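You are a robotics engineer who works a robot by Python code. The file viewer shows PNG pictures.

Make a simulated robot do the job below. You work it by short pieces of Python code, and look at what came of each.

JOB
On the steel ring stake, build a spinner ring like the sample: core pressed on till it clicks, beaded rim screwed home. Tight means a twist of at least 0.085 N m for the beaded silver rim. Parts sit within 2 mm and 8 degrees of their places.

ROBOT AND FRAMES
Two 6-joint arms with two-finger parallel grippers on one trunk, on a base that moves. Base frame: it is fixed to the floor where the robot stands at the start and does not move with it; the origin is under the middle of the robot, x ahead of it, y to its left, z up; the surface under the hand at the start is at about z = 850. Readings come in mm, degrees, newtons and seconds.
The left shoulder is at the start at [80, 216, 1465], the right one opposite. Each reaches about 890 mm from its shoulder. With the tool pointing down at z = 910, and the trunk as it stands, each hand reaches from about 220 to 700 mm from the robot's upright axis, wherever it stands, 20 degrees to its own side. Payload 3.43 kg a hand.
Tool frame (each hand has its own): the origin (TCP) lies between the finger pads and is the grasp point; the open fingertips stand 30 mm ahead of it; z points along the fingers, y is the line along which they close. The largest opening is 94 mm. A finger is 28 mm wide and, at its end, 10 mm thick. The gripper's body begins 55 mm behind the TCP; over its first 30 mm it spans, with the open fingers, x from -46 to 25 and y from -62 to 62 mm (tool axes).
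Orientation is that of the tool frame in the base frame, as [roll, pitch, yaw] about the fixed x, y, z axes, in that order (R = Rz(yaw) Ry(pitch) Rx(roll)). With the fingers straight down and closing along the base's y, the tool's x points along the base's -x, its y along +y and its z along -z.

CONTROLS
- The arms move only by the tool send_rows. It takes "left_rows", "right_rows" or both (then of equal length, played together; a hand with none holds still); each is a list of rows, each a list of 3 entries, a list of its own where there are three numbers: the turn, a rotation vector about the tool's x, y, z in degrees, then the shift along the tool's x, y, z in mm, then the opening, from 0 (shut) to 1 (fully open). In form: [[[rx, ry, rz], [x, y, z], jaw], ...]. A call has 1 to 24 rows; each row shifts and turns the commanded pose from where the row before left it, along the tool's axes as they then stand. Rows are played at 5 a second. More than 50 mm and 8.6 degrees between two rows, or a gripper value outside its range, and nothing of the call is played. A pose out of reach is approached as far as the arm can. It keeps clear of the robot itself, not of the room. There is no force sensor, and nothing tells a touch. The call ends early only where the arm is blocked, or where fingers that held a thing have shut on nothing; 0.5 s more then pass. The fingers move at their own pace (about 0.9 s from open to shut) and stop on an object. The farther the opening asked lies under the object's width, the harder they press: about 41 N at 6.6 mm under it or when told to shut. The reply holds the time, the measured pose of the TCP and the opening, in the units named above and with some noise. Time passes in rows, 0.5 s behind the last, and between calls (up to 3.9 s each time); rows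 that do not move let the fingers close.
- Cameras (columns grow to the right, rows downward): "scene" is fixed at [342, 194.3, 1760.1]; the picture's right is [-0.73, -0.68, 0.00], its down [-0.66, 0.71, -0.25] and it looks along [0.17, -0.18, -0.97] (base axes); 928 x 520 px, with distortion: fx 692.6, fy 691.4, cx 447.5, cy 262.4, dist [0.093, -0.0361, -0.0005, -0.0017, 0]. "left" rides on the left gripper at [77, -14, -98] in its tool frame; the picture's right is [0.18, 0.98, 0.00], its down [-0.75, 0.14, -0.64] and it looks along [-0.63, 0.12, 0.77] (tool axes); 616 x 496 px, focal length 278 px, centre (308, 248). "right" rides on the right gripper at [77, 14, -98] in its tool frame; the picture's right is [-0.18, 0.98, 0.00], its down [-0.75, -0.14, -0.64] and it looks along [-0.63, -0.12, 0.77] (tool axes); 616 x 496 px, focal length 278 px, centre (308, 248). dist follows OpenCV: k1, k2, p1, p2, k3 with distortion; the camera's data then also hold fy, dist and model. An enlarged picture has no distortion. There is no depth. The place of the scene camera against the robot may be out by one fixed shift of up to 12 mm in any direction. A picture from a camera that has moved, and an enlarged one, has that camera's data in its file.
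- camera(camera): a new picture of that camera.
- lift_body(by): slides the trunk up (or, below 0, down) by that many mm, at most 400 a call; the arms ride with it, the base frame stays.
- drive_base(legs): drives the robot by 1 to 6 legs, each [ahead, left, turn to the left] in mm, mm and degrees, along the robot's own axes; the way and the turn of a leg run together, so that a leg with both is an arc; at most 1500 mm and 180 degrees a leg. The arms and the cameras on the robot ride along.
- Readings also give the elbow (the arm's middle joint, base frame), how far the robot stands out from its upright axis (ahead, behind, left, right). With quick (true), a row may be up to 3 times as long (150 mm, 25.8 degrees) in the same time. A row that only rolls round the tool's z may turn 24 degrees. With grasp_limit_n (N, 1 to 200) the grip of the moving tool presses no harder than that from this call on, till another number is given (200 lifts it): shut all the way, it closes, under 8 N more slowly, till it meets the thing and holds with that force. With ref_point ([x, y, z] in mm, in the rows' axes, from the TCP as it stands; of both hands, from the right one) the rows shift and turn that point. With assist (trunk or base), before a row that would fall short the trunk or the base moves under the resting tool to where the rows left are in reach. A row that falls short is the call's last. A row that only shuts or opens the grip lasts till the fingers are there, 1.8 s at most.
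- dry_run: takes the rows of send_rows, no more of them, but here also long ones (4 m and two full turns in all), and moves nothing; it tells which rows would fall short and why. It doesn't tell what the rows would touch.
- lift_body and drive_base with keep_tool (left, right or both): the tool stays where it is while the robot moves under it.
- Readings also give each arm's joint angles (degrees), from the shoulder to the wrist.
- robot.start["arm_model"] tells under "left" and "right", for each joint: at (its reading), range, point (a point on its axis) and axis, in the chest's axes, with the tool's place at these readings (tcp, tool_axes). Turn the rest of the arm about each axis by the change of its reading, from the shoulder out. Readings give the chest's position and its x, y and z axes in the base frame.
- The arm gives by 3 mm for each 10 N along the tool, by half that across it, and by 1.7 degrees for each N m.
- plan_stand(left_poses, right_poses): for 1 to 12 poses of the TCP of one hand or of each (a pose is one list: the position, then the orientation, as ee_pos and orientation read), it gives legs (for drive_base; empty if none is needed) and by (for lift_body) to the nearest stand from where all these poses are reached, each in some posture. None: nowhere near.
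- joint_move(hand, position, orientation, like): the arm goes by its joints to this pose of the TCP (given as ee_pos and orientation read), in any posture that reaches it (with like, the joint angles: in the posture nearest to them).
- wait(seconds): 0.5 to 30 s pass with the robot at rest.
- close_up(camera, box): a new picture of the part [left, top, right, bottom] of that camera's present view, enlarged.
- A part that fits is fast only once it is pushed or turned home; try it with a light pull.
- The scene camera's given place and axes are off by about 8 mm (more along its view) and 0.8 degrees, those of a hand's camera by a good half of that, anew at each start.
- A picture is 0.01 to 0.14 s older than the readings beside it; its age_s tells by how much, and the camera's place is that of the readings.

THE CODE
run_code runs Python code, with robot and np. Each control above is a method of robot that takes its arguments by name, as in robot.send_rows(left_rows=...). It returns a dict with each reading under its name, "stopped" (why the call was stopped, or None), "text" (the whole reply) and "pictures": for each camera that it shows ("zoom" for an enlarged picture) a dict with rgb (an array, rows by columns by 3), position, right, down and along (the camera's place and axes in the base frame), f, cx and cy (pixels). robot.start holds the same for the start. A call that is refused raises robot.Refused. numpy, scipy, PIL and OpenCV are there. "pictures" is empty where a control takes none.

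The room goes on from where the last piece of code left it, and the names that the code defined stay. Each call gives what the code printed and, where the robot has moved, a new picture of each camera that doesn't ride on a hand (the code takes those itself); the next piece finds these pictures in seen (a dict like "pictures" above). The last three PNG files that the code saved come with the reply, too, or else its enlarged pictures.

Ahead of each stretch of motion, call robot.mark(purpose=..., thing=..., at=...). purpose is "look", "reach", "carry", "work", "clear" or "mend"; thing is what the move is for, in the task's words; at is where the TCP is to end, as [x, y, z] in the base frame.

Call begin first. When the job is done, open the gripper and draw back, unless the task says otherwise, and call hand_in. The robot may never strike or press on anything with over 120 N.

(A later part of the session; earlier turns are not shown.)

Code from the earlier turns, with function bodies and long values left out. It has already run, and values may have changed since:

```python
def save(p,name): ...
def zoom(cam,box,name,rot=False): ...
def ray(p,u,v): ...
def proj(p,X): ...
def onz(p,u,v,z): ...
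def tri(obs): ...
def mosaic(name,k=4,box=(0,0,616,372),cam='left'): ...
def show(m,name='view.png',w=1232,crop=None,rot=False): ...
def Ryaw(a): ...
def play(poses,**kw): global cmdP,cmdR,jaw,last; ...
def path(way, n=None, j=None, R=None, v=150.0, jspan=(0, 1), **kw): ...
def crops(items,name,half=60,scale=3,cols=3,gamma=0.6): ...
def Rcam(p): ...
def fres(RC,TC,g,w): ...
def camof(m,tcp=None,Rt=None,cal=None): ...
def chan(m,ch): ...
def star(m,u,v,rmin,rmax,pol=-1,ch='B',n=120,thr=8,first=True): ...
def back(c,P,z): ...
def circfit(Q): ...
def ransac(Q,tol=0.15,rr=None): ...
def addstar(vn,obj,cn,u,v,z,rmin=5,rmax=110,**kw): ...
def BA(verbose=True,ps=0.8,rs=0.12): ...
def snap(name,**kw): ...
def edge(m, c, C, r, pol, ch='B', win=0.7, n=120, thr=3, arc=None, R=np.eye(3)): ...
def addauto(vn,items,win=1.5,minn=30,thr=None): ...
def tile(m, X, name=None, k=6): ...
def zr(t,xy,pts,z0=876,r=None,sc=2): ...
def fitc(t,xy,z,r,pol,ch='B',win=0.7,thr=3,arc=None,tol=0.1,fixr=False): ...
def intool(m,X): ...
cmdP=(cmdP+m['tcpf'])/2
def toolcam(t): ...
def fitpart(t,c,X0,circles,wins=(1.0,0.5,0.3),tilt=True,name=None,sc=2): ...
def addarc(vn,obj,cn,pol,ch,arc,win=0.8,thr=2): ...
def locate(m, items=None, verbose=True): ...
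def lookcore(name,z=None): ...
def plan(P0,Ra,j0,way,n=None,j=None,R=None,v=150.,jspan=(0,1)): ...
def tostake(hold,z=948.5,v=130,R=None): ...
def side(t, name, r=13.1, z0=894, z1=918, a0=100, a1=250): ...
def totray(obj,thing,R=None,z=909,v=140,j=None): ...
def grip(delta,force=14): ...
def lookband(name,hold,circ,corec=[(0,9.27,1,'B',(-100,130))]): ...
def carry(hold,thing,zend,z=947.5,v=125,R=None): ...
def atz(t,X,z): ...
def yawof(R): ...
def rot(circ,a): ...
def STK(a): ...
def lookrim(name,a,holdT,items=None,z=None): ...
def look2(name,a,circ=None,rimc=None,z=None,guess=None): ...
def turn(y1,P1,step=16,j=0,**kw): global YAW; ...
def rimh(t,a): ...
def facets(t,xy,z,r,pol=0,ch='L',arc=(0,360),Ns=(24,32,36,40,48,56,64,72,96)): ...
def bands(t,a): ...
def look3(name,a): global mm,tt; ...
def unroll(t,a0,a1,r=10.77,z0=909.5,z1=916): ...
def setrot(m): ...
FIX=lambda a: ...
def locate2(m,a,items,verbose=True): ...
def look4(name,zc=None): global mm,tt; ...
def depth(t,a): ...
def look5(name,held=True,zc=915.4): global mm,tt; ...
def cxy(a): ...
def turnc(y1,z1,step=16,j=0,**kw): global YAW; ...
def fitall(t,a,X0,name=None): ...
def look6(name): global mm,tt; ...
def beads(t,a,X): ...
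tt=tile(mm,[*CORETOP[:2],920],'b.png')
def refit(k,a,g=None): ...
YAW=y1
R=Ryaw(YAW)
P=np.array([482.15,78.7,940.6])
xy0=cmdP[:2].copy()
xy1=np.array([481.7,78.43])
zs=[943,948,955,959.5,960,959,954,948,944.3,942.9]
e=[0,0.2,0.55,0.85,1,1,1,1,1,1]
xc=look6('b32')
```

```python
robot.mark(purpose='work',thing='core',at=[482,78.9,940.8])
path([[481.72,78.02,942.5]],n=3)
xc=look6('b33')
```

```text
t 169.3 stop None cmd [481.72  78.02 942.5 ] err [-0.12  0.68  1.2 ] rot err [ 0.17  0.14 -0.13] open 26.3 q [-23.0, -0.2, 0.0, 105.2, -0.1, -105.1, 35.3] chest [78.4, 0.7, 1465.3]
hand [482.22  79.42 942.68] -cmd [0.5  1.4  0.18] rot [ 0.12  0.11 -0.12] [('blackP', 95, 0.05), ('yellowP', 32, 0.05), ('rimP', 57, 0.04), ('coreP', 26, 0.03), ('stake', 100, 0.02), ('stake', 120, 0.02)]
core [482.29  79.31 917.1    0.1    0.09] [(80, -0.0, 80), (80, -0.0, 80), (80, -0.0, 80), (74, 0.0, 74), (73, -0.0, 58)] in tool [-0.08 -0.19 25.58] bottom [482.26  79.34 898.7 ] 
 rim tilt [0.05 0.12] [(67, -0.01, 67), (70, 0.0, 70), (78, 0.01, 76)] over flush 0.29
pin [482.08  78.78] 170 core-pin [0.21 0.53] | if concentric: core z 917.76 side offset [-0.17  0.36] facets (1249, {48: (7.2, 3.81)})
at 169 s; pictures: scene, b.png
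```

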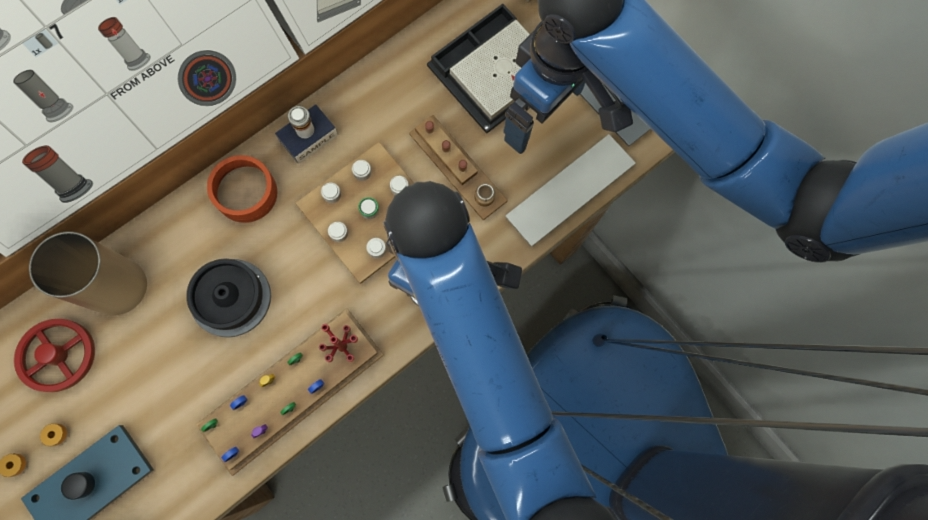

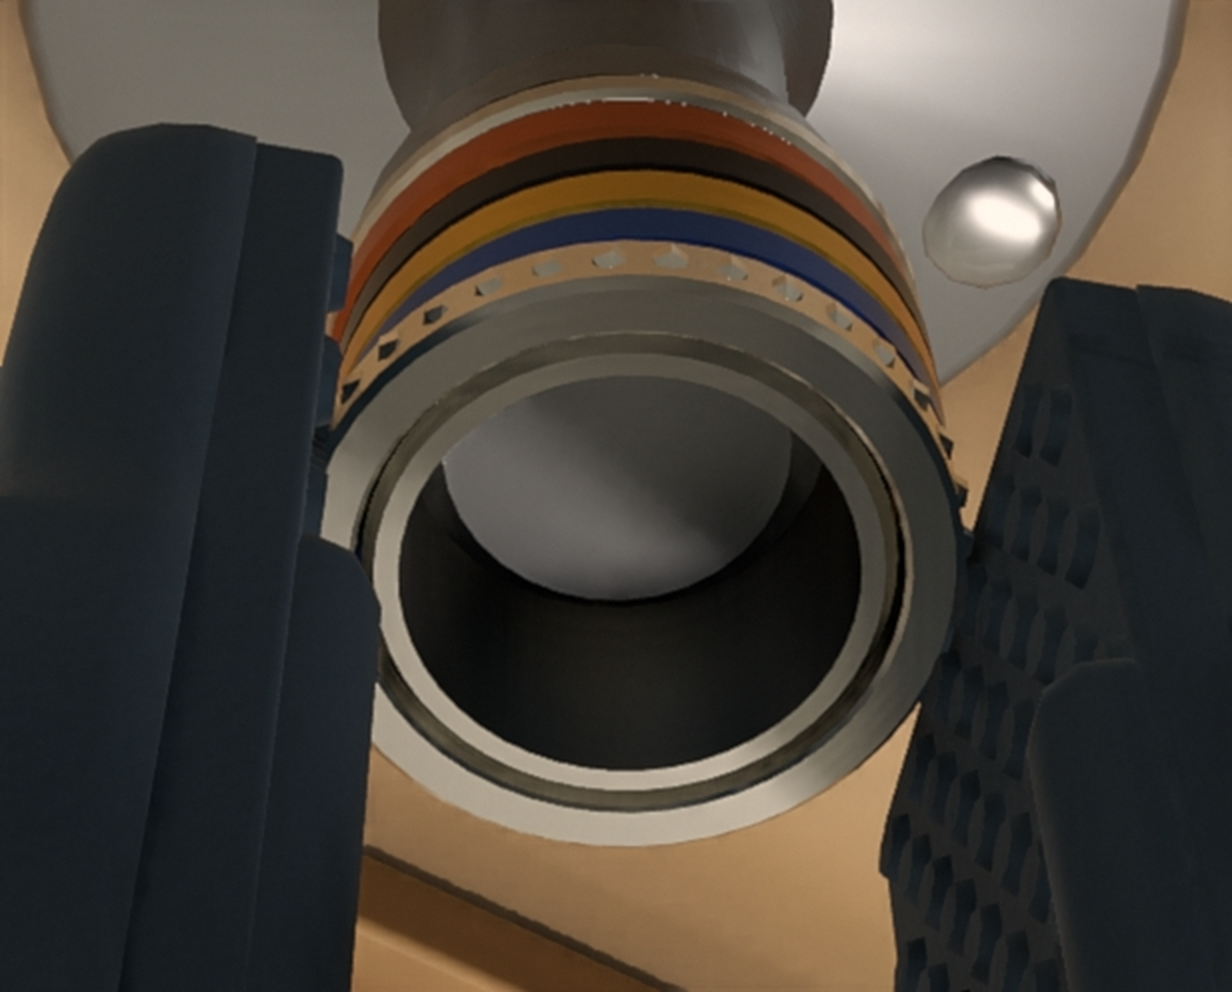

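```python
path([[481.6,77.8,942.6]],n=2)
xc=look6('b34')
```

```text
t 170.0 stop None cmd [481.6  77.8 942.6] err [0.8 0.5 0.4] rot err [ 0.2   0.04 -0.13] open 26.3 q [-23.2, -0.2, 0.0, 105.3, -0.1, -105.2, 35.5] chest [78.5, 0.8, 1465.3]
hand [481.81  78.67 943.45] -cmd [0.21 0.87 0.85] rot [ 0.13  0.08 -0.12] [('blackP', 94, 0.05), ('yellowP', 35, 0.06), ('rimP', 55, 0.04), ('coreP', 28, 0.04), ('stake', 98, 0.02), ('stake', 120, 0.02)]
core [481.88  78.56 917.89   0.13   0.07] [(80, -0.0, 80), (80, 0.0, 80), (80, -0.0, 80), (73, 0.0, 73), (72, -0.0, 61)] in tool [-0.07 -0.18 25.56] bottom [481.86  78.6  899.49] 
 rim tilt [0.08 0.09] [(67, -0.01, 67), (69, 0.0, 69), (78, 0.0, 77)] over flush 0.28
pin [482.09  78.78] 170 core-pin [-0.21 -0.21] | if concentric: core z 917.45 side offset [ 0.05 -0.1 ] facets (1321, {48: (7.2, 3.64)})
at 170 s; pictures: scene, b.png
```

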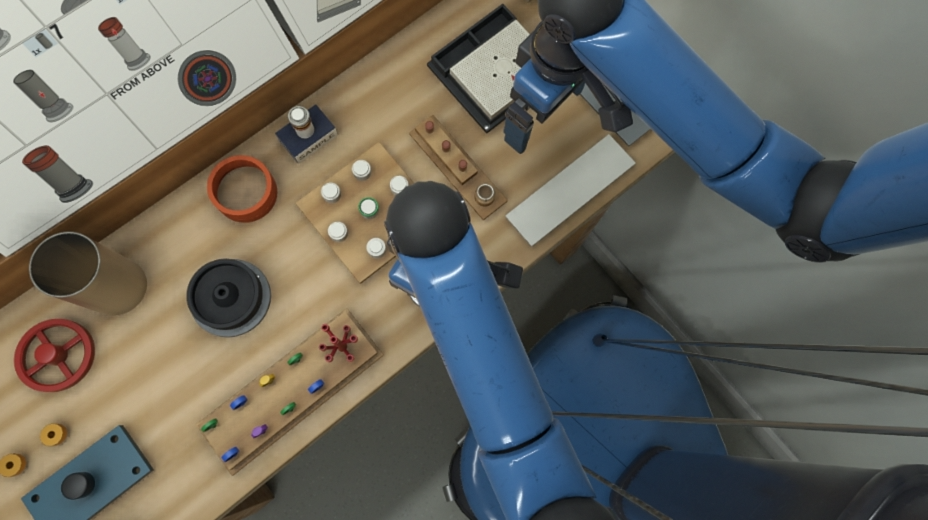

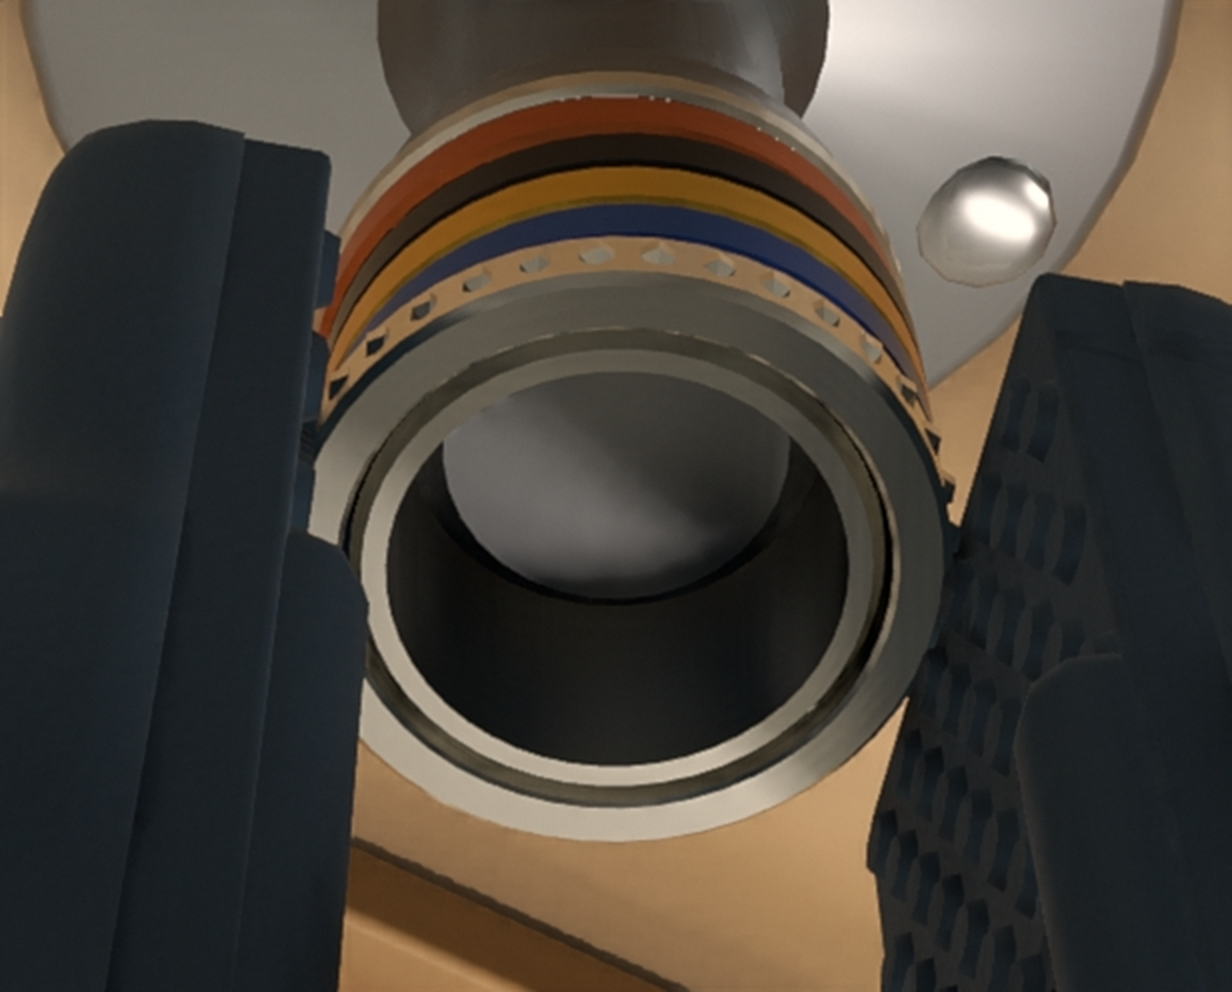

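```python
path([[481.55,78.2,937.5]],n=4)
xc=look6('b35')
beads(tt,YAW,xc[:3]+[0,0,0.05])
```

```text
t 170.9 stop None cmd [481.55  78.2  937.5 ] err [-0.55  0.2   3.2 ] rot err [ 0.2   0.04 -0.13] open 26.3 q [-23.1, -0.2, 0.0, 104.8, -0.1, -104.6, 35.4] chest [78.5, -0.3, 1465.6]
hand [481.84  78.7  940.6 ] -cmd [0.29 0.5  3.1 ] rot [ 0.12  0.04 -0.13] [('blackP', 96, 0.05), ('rimP', 56, 0.03), ('coreP', 28, 0.03), ('stake', 96, 0.02), ('stake', 120, 0.02)]
core [481.92  78.59 915.18   0.12   0.03] [(80, 0.0, 80), (80, 0.0, 80), (80, -0.0, 80), (78, 0.0, 78), (73, -0.0, 59)] in tool [-0.06 -0.17 25.42] bottom [481.91  78.63 896.78] 
 rim tilt [0.11 0.  ] [(68, -0.0, 67), (69, 0.0, 69), (77, 0.0, 76)] over flush 0.24
pin [482.06  78.79] 180 core-pin [-0.14 -0.2 ] | if concentric: core z 914.84 side offset [ 0.05 -0.11] facets (1148, {48: (7.5, 3.82)})
beads world 6.34 tool 4.09
at 171 s; pictures: scene, b.png
```

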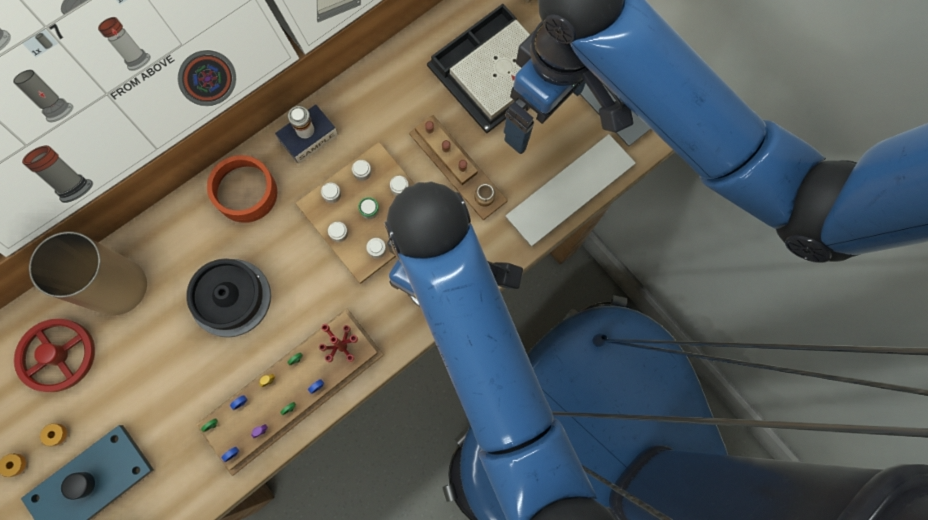

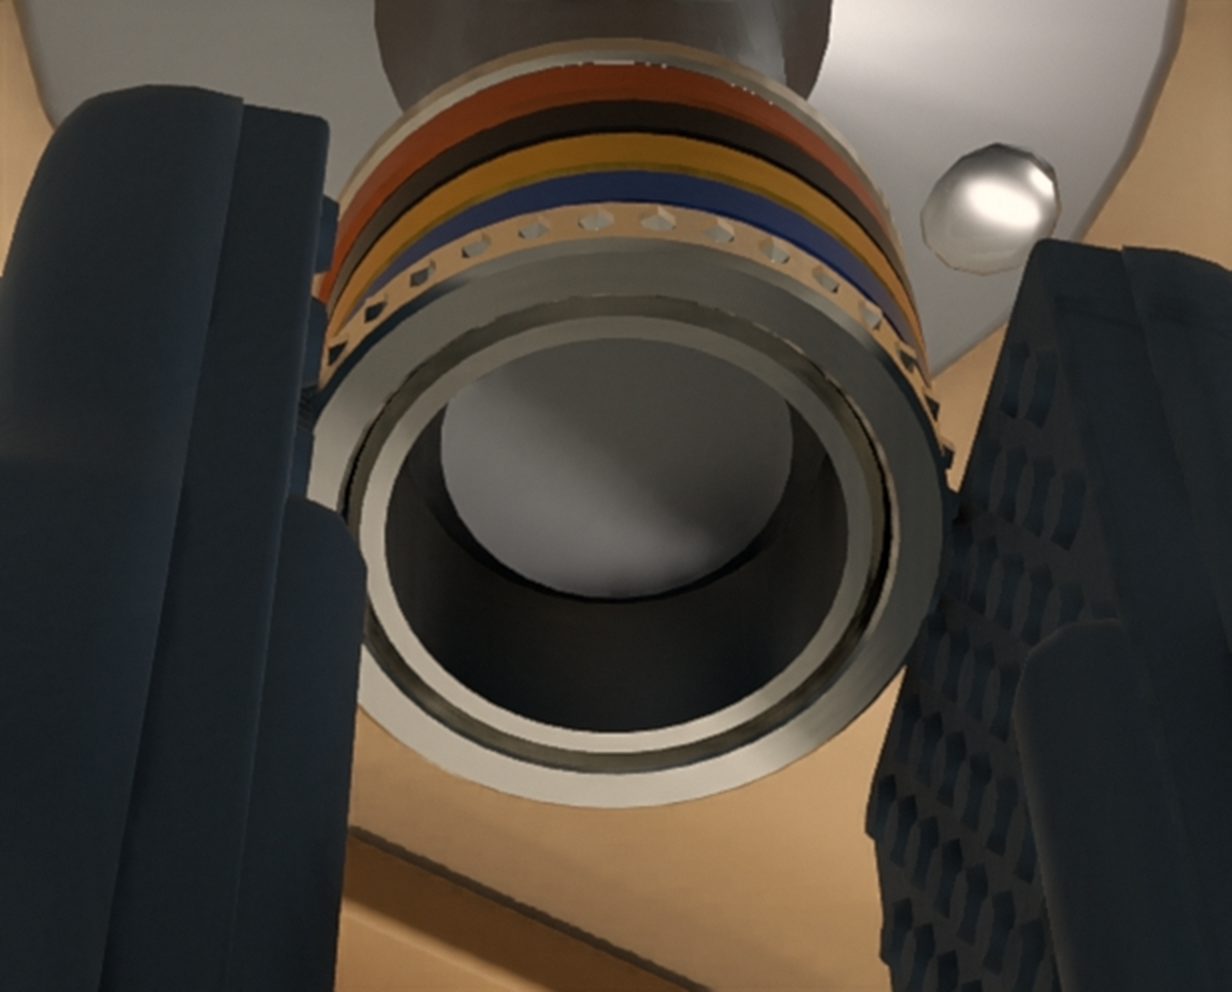

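```python
HC=np.array([-0.06,-0.17,25.42])
play([(np.array(p),R,0) for p in([481.68,78.4,938.0],[481.78,78.55,937.8],[481.8,78.58,936.5],[481.8,78.58,934.5],[481.8,78.58,933.4])],grasp_limit_n=38)
xc=look6('b36')
beads(tt,YAW,xc[:3]+[0,0,0.05])
```

```text
t 172.0 stop None cmd [481.8   78.58 933.4 ] err [-1.   -0.08  7.3 ] rot err [ 0.06 -0.29 -0.13] open 25.5 q [-23.1, -0.3, 0.0, 104.8, -0.2, -104.3, 35.4] chest [77.5, -0.0, 1465.2]
hand [481.68  78.69 940.65] -cmd [-0.12  0.11  7.25] rot [ 0.09 -0.21 -0.1 ] [('blackP', 93, 0.04), ('yellowP', 33, 0.08), ('rimP', 56, 0.04), ('coreP', 27, 0.03), ('stake', 94, 0.02), ('stake', 120, 0.02)]
core [481.89  78.57 915.21   0.11  -0.01] [(80, 0.0, 80), (80, 0.0, 80), (80, -0.0, 80), (77, 0.0, 77), (73, -0.0, 60)] in tool [-0.08 -0.18 25.44] bottom [481.9   78.61 896.81] 
 rim tilt [ 0.04 -0.14] [(62, -0.0, 61), (69, -0.0, 69), (77, 0.0, 77)] over flush 0.24
pin [482.07  78.78] 180 core-pin [-0.18 -0.2 ] | if concentric: core z 914.82 side offset [ 0.05 -0.1 ] facets (1132, {48: (7.6, 3.84)})
beads world 6.38 tool 4.13
at 172 s; pictures: scene, b.png
```

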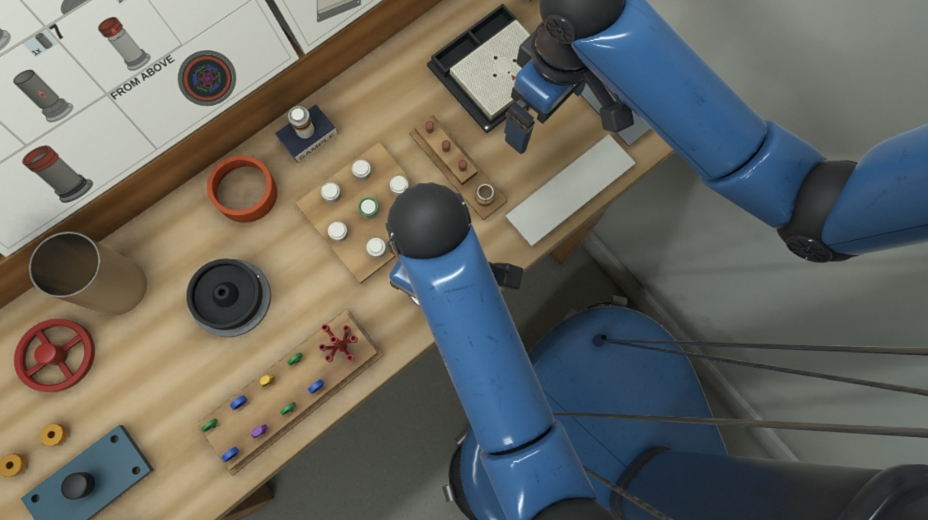

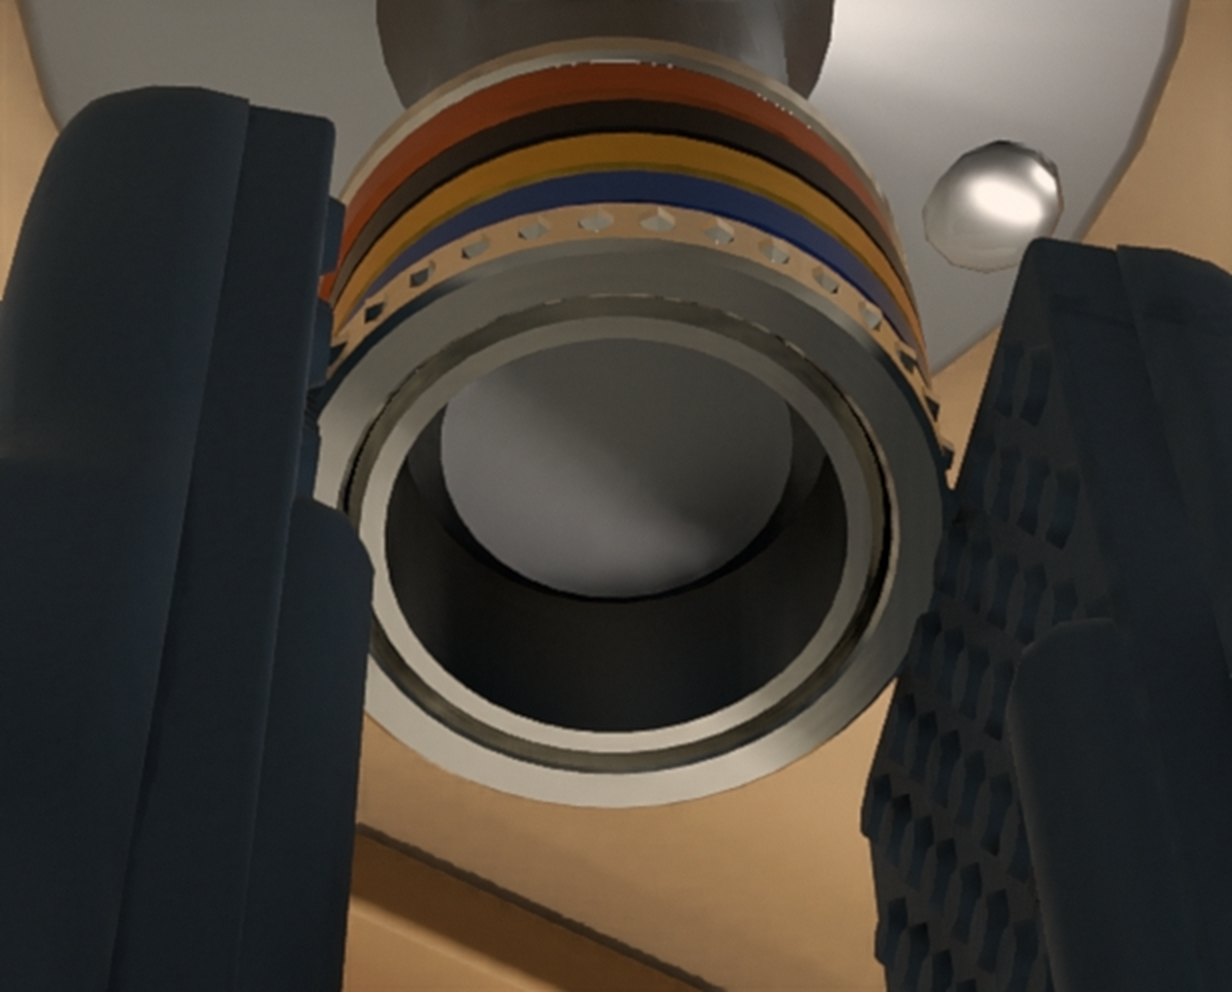

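```python
play([(np.array(p),R,0) for p in([481.85,78.58,934.6],[481.9,78.58,936.3])])
turn(YAW-3.5,[481.9,78.62,936.3],step=1.2,grasp_limit_n=24)
xc=look6('b37')
beads(tt,YAW,xc[:3]+[0,0,0.05])
```

```text
t 172.5 stop None cmd [481.9   78.58 936.3 ] err [-1.   -0.08  4.4 ] rot err [ 0.02 -0.1  -0.13] open 25.5 q [-23.0, -0.3, 0.0, 104.8, -0.1, -104.5, 35.3] chest [77.6, -0.4, 1464.9]
t 173.5 stop None cmd [481.9   78.62 936.3 ] err [0.2  0.08 5.1 ] rot err [-0.07 -0.21  0.07] open 25.6 q [-22.9, -0.3, 0.0, 104.8, 0.1, -104.4, 32.0] chest [77.7, 0.2, 1464.9]
hand [481.9   79.13 940.42] -cmd [-0.    0.51  4.12] rot [-0.08 -0.04  0.23] [('blackP', 97, 0.05), ('yellowP', 58, 0.08), ('rimP', 49, 0.05), ('coreP', 38, 0.05), ('stake', 97, 0.02), ('stake', 120, 0.02)]
core [481.98  78.91 915.18   0.09   0.06] [(80, -0.0, 80), (80, -0.0, 80), (80, -0.0, 80), (80, 0.0, 80), (75, -0.0, 67)] in tool [-0.03 -0.19 25.25] bottom [481.96  78.94 896.78] 
 rim tilt [0.02 0.08] [(56, -0.0, 56), (69, 0.0, 69), (77, 0.0, 77)] over flush 0.27
pin [482.04  78.79] 180 core-pin [-0.06  0.13] | if concentric: core z 915.16 side offset [-0.05  0.13] facets (1341, {48: (7.0, 0.79)})
beads world 3.27 tool 4.52
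at 174 s; pictures: scene, b.png
```

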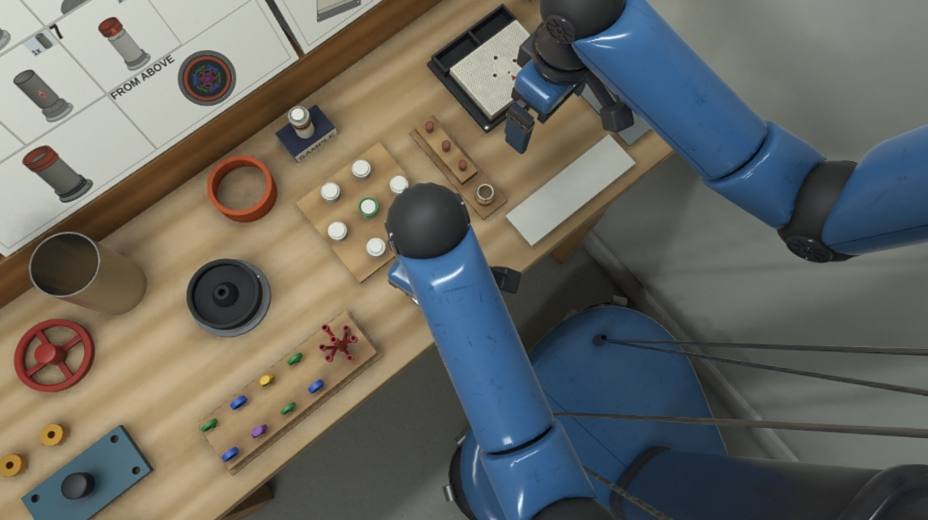

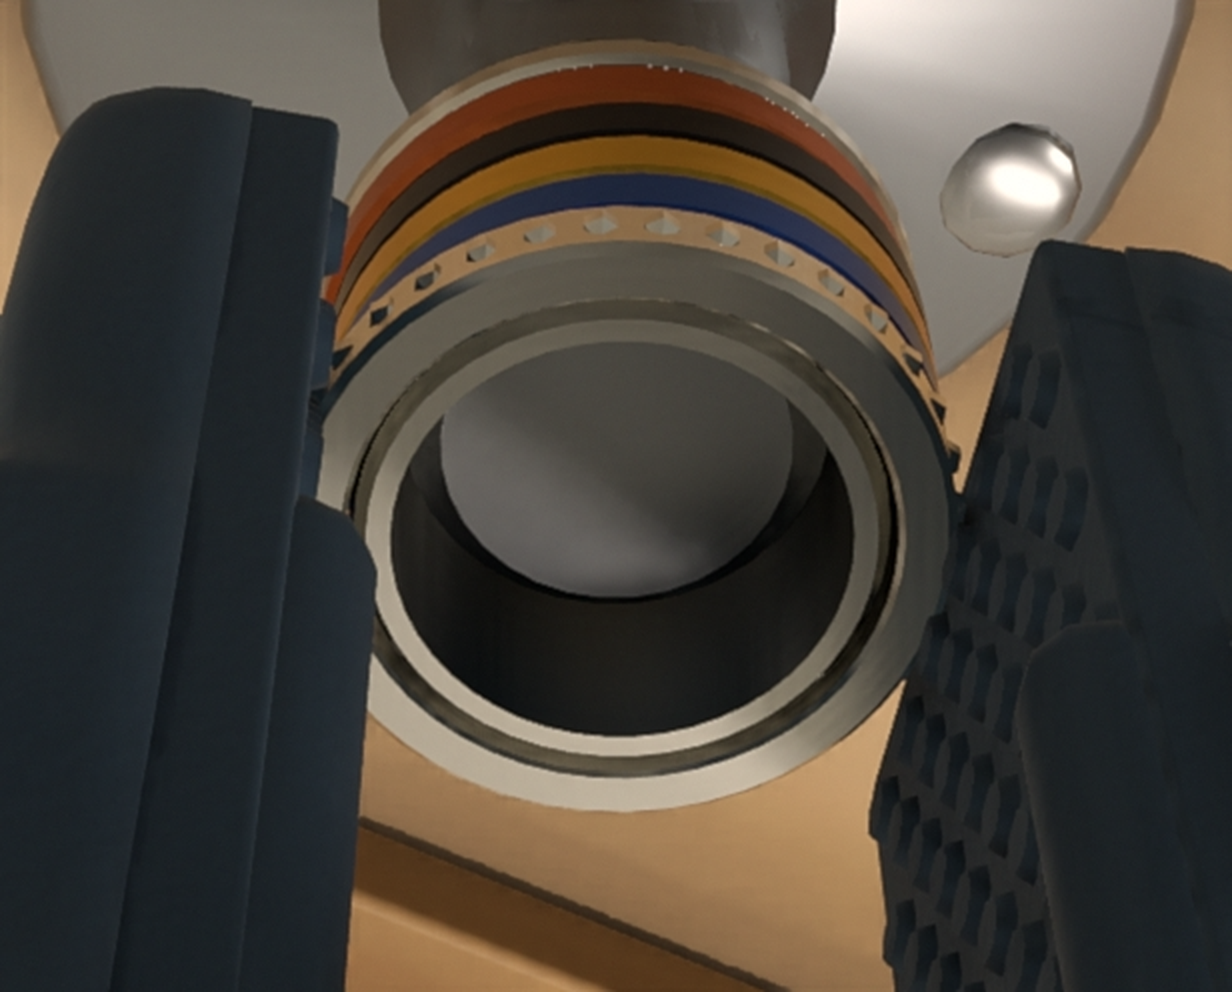

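```python
HC=np.array([-0.03,-0.19,25.2])
turn(YAW-2.5,[482.1,78.45,936.3],step=1.0)
xc=look6('b38')
beads(tt,YAW,xc[:3]+[0,0,0.05])
```

```text
t 174.4 stop None cmd [482.1   78.45 936.3 ] err [0.2  0.25 5.1 ] rot err [ 0.02 -0.2   0.27] open 25.6 q [-23.0, -0.4, 0.0, 104.9, -0.1, -104.3, 29.7] chest [78.0, 0.3, 1465.0]
hand [482.08  79.16 940.53] -cmd [-0.02  0.71  4.23] rot [-0.01 -0.17  0.45] [('blackP', 98, 0.04), ('yellowP', 59, 0.07), ('rimP', 33, 0.06), ('coreP', 47, 0.03), ('stake', 100, 0.02), ('stake', 120, 0.02)]
core [482.22  78.98 915.27   0.15   0.06] [(80, 0.0, 80), (80, -0.0, 80), (80, 0.0, 80), (80, 0.0, 80), (74, 0.0, 64)] in tool [-0.04 -0.18 25.26] bottom [482.2   79.03 896.87] 
 rim tilt [0.08 0.01] [(65, -0.0, 65), (71, 0.0, 71), (76, 0.0, 76)] over flush 0.26
pin [482.1   78.79] 178 core-pin [0.12 0.18] | if concentric: core z 915.53 side offset [-0.04  0.13] facets (1287, {48: (7.8, 6.08)})
beads world 1.02 tool 4.77
at 174 s; pictures: scene, b.png
```

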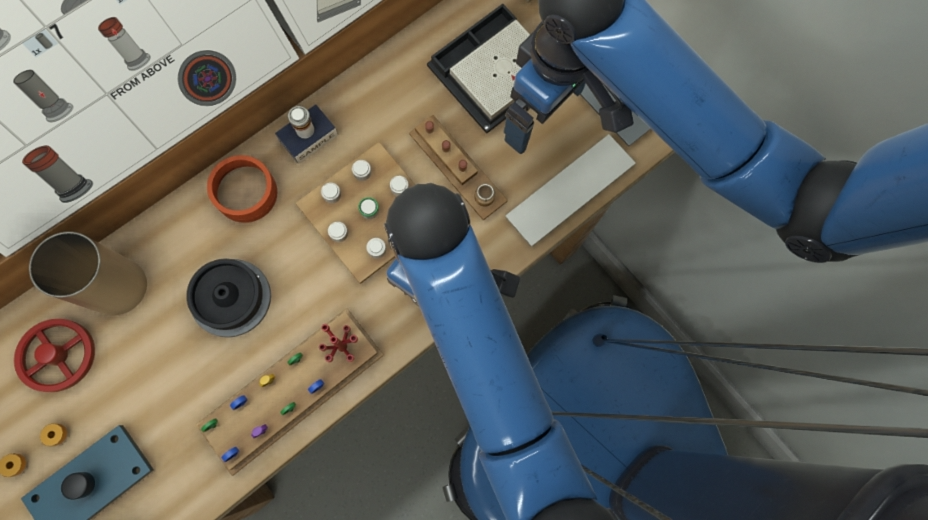

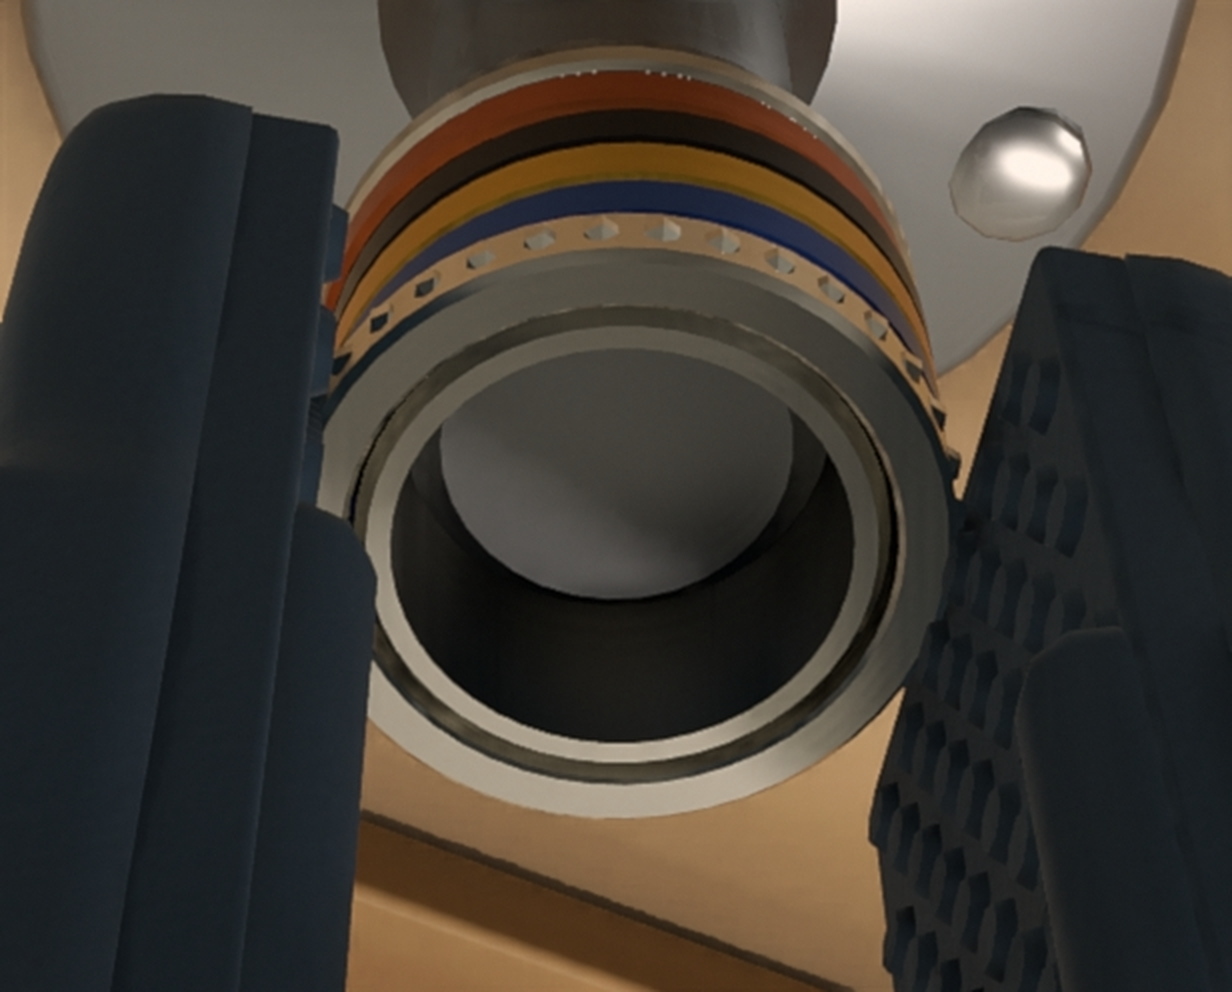

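```python
turn(YAW-2.5,[482.0,78.12,936.3],step=1.0)
xc=look6('b39')
beads(tt,YAW,xc[:3]+[0,0,0.05])
```

```text
t 175.5 stop None cmd [482.    78.12 936.3 ] err [0.4  0.58 5.1 ] rot err [-0.09 -0.21  0.17] open 25.6 q [-22.9, -0.4, 0.0, 104.9, 0.0, -104.3, 27.0] chest [76.5, 0.5, 1463.8]
hand [482.19  79.09 940.61] -cmd [0.19 0.97 4.31] rot [-0.13 -0.15  0.29] [('blackP', 97, 0.05), ('yellowP', 62, 0.07), ('rimP', 33, 0.05), ('coreP', 60, 0.03), ('stake', 99, 0.02), ('stake', 120, 0.02)]
core [482.32  78.85 915.36   0.1    0.07] [(80, 0.0, 80), (80, 0.0, 80), (80, -0.0, 80), (80, 0.0, 80), (73, -0.0, 63)] in tool [-0.05 -0.18 25.25] bottom [482.3   78.88 896.96] 
 rim tilt [0.09 0.03] [(62, -0.0, 61), (70, -0.0, 70), (78, 0.0, 77)] over flush 0.26
pin [482.16  78.8 ] 178 core-pin [0.16 0.05] | if concentric: core z 915.63 side offset [-0.  0.] facets (1253, {48: (7.8, 3.39)})
beads world 8.28 tool 4.53
at 176 s; pictures: scene, b.png
```

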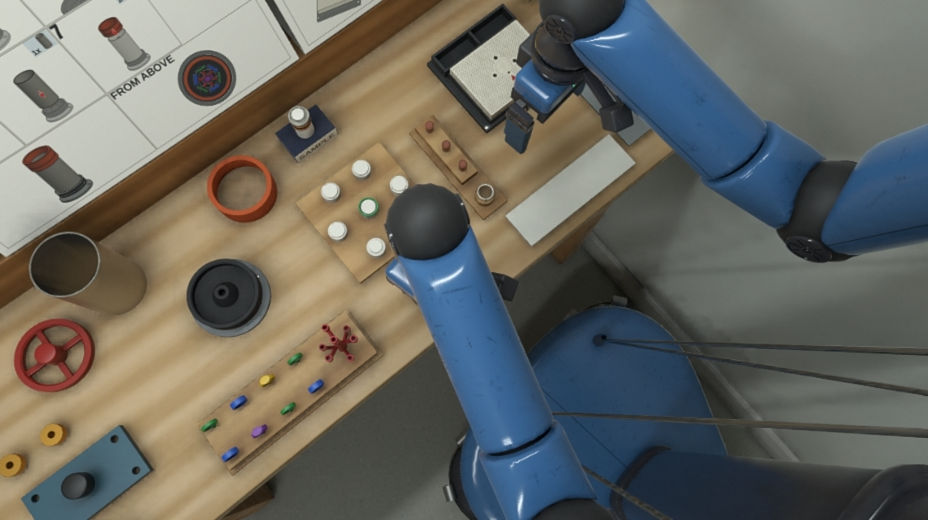

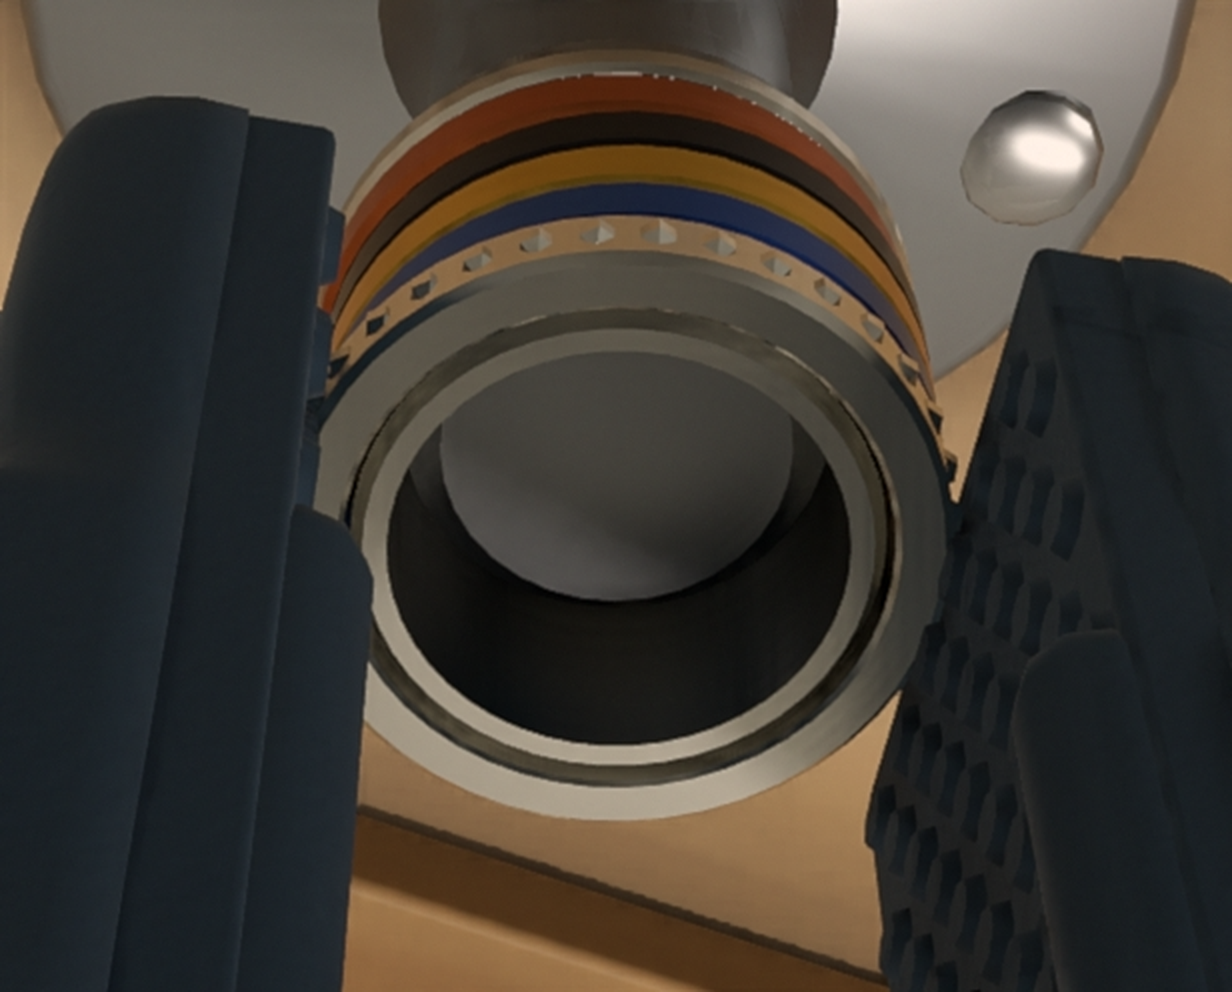

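```python
turn(YAW-2.5,[481.75,78.1,936.3],step=1.0)
xc=look6('b40')
beads(tt,YAW,xc[:3]+[0,0,0.05])
```

```text
t 176.4 stop None cmd [481.75  78.1  936.3 ] err [0.85 0.2  5.1 ] rot err [ 0.21 -0.19  0.27] open 25.6 q [-23.1, -0.2, 0.0, 104.7, -0.2, -104.5, 24.8] chest [76.4, 0.6, 1463.8]
hand [482.5   78.69 940.6 ] -cmd [0.75 0.59 4.3 ] rot [ 0.2  -0.04  0.23] [('blackP', 85, 0.07), ('yellowP', 72, 0.08), ('coreP', 64, 0.02), ('stake', 100, 0.02), ('stake', 120, 0.02)]
core [482.55  78.6  915.37   0.33   0.18] [(80, -0.0, 80), (80, -0.0, 80), (80, 0.0, 80), (80, -0.0, 80), (76, 0.0, 67)] in tool [-0.03 -0.18 25.23] bottom [482.5   78.7  896.97] 
 rim tilt [0.38 0.27] [(63, -0.01, 63), (69, 0.0, 69), (78, 0.0, 77)] over flush 0.27
pin [482.14  78.81] 180 core-pin [ 0.41 -0.22] | if concentric: core z 915.91 side offset [ 0.08 -0.3 ] facets (1328, {48: (7.5, 0.85)})
beads world 5.77 tool 4.52
at 176 s; pictures: scene, b.png
```

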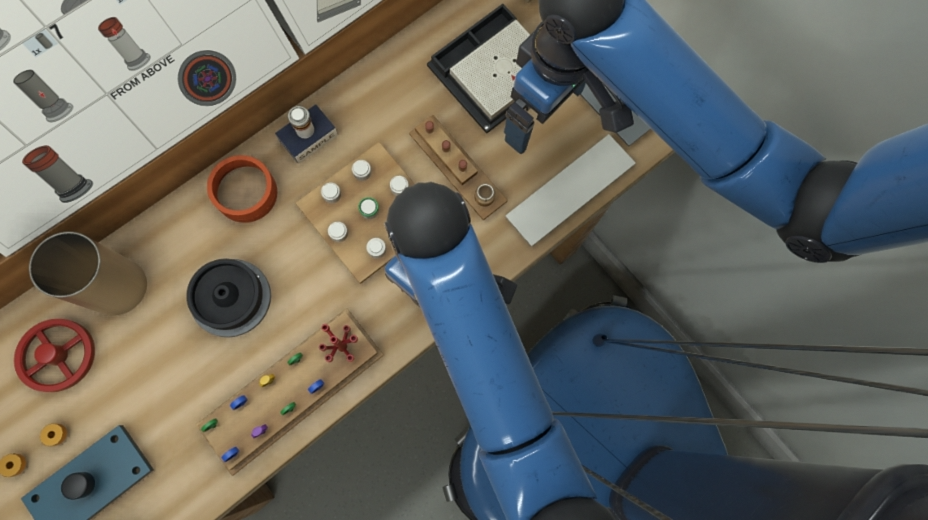

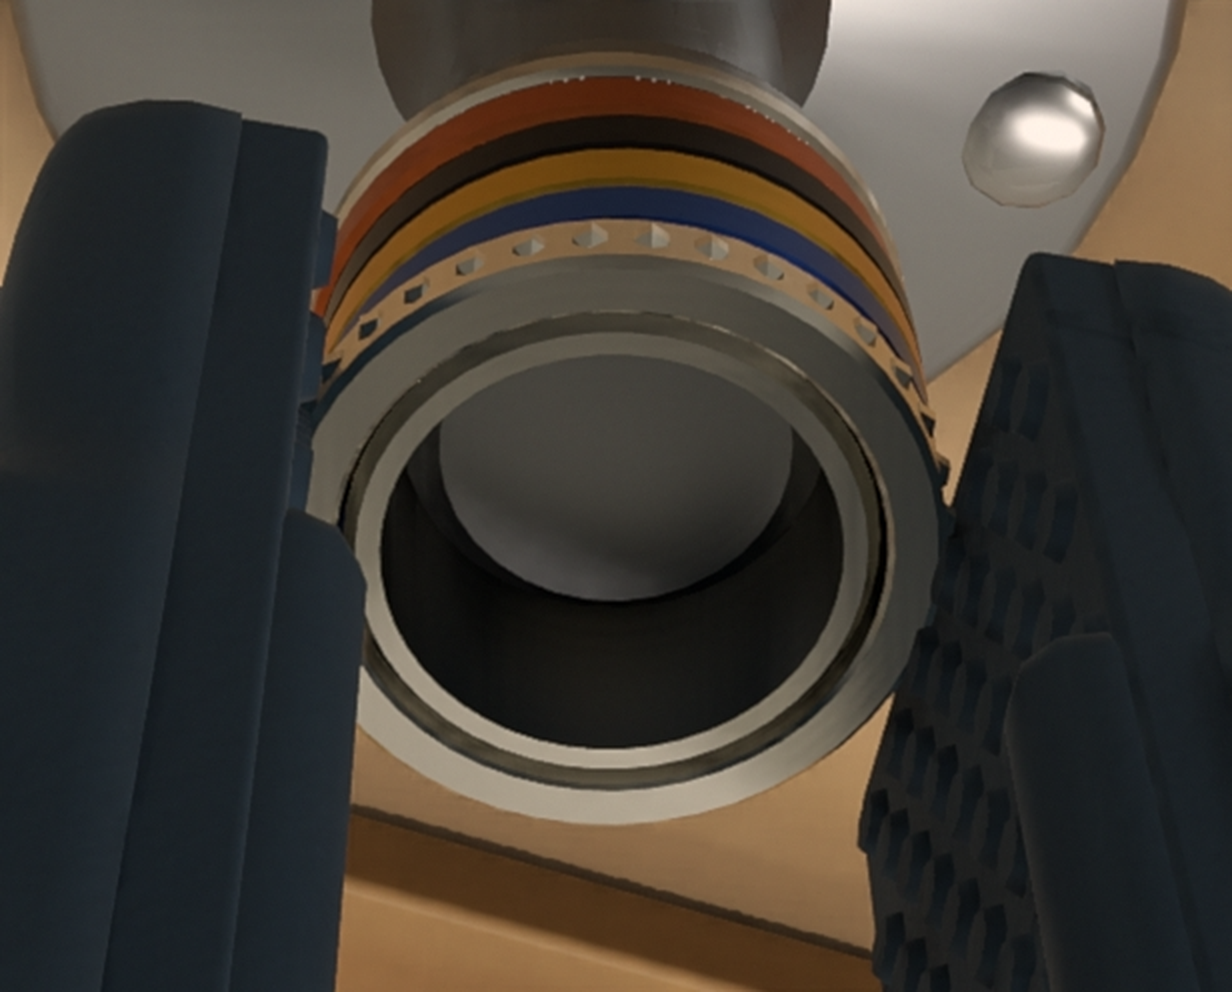

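```python
robot.mark(purpose='mend',thing='core',at=[482,78.9,943.7])
y0=YAW;y1=12.25;xy0=cmdP[:2].copy();xy1=np.array([481.6,78.38])
zs=[937.5,941,947,953,957,958,957,953,948,944.3,943.0]
e=[0,0,0,0.2,0.55,0.85,1,1,1,1,1]
play([(np.r_[xy0+(xy1-xy0)*u,z],Ryaw(y0+(y1-y0)*u),0) for u,z in zip(e,zs)],grasp_limit_n=38)
YAW=y1;R=Ryaw(YAW)
xc=look6('b41')
beads(tt,YAW,xc[:3]+[0,0,0.05])
```

```text
t 178.9 stop None cmd [481.6   78.38 943.  ] err [-0.6   0.62  0.3 ] rot err [ 0.12 -0.08 -0.33] open 25.6 q [-23.1, -0.3, 0.0, 105.4, -0.2, -105.2, 35.1] chest [78.7, 0.5, 1464.4]
hand [481.91  79.13 943.73] -cmd [0.31 0.75 0.73] rot [ 0.22 -0.02 -0.38] [('blackP', 100, 0.05), ('yellowP', 43, 0.07), ('rimP', 55, 0.04), ('coreP', 26, 0.03), ('stake', 98, 0.02), ('stake', 120, 0.02)]
core [482.02  79.06 918.46   0.35   0.28] [(80, -0.0, 80), (80, 0.0, 80), (80, 0.0, 80), (76, -0.0, 76), (74, 0.0, 64)] in tool [-0.05 -0.19 25.27] bottom [481.93  79.17 900.06] 
 rim tilt [0.34 0.23] [(62, -0.0, 61), (68, 0.0, 68), (77, 0.0, 77)] over flush 0.28
pin [482.07  78.75] 165 core-pin [-0.05  0.31] | if concentric: core z 918.58 side offset [-0.12  0.27] facets (1314, {48: (6.7, 3.46)})
beads world 6.2 tool 3.95
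at 179 s; pictures: scene, b.png
```

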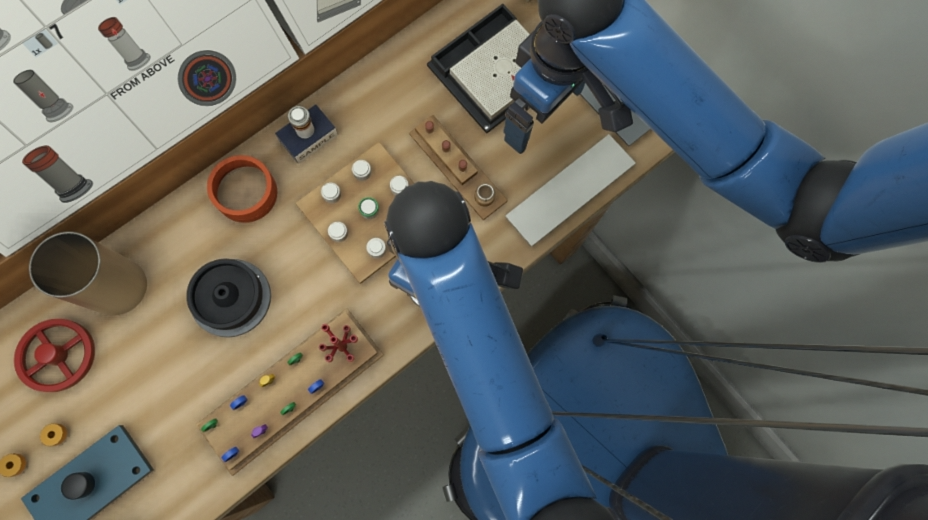

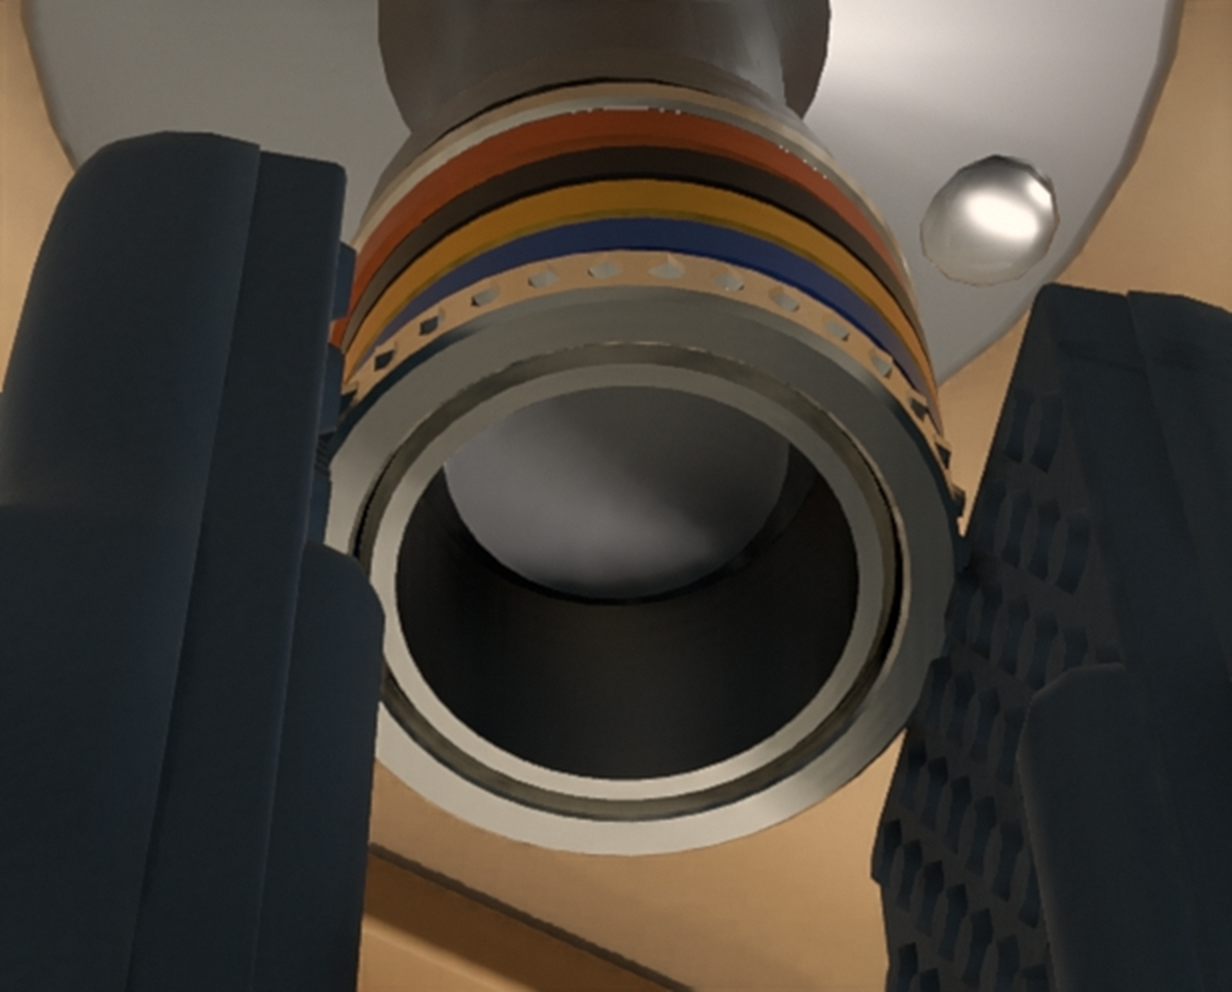

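```python
robot.mark(purpose='work',thing='core',at=[482,78.9,940.6])
path([[481.6,78.38,933.0]],n=4)
xc=look6('b42')
beads(tt,YAW,xc[:3]+[0,0,0.05])
```

```text
t 179.9 stop None cmd [481.6   78.38 933.  ] err [-0.6   0.12  8.1 ] rot err [ 0.18 -0.37 -0.43] open 25.6 q [-23.0, -0.4, 0.0, 104.8, -0.2, -104.1, 35.0] chest [77.6, 0.3, 1466.2]
hand [481.98  79.18 940.4 ] -cmd [0.38 0.8  7.4 ] rot [ 0.1  -0.39 -0.4 ] [('blackP', 98, 0.05), ('yellowP', 35, 0.1), ('rimP', 58, 0.03), ('coreP', 26, 0.03), ('stake', 98, 0.02), ('stake', 120, 0.02)]
core [482.24  79.05 915.19   0.14   0.03] [(80, -0.0, 80), (80, -0.0, 80), (80, 0.0, 80), (75, 0.0, 75), (76, -0.0, 70)] in tool [-0.06 -0.18 25.21] bottom [482.24  79.1  896.79] 
 rim tilt [ 0.19 -0.05] [(64, -0.0, 63), (69, 0.0, 69), (77, 0.0, 76)] over flush 0.23
pin [482.08  78.78] 180 core-pin [0.16 0.27] | if concentric: core z 915.59 side offset [-0.07  0.17] facets (1220, {48: (7.1, 3.66)})
beads world 6.18 tool 3.93
at 180 s; pictures: scene, b.png
```

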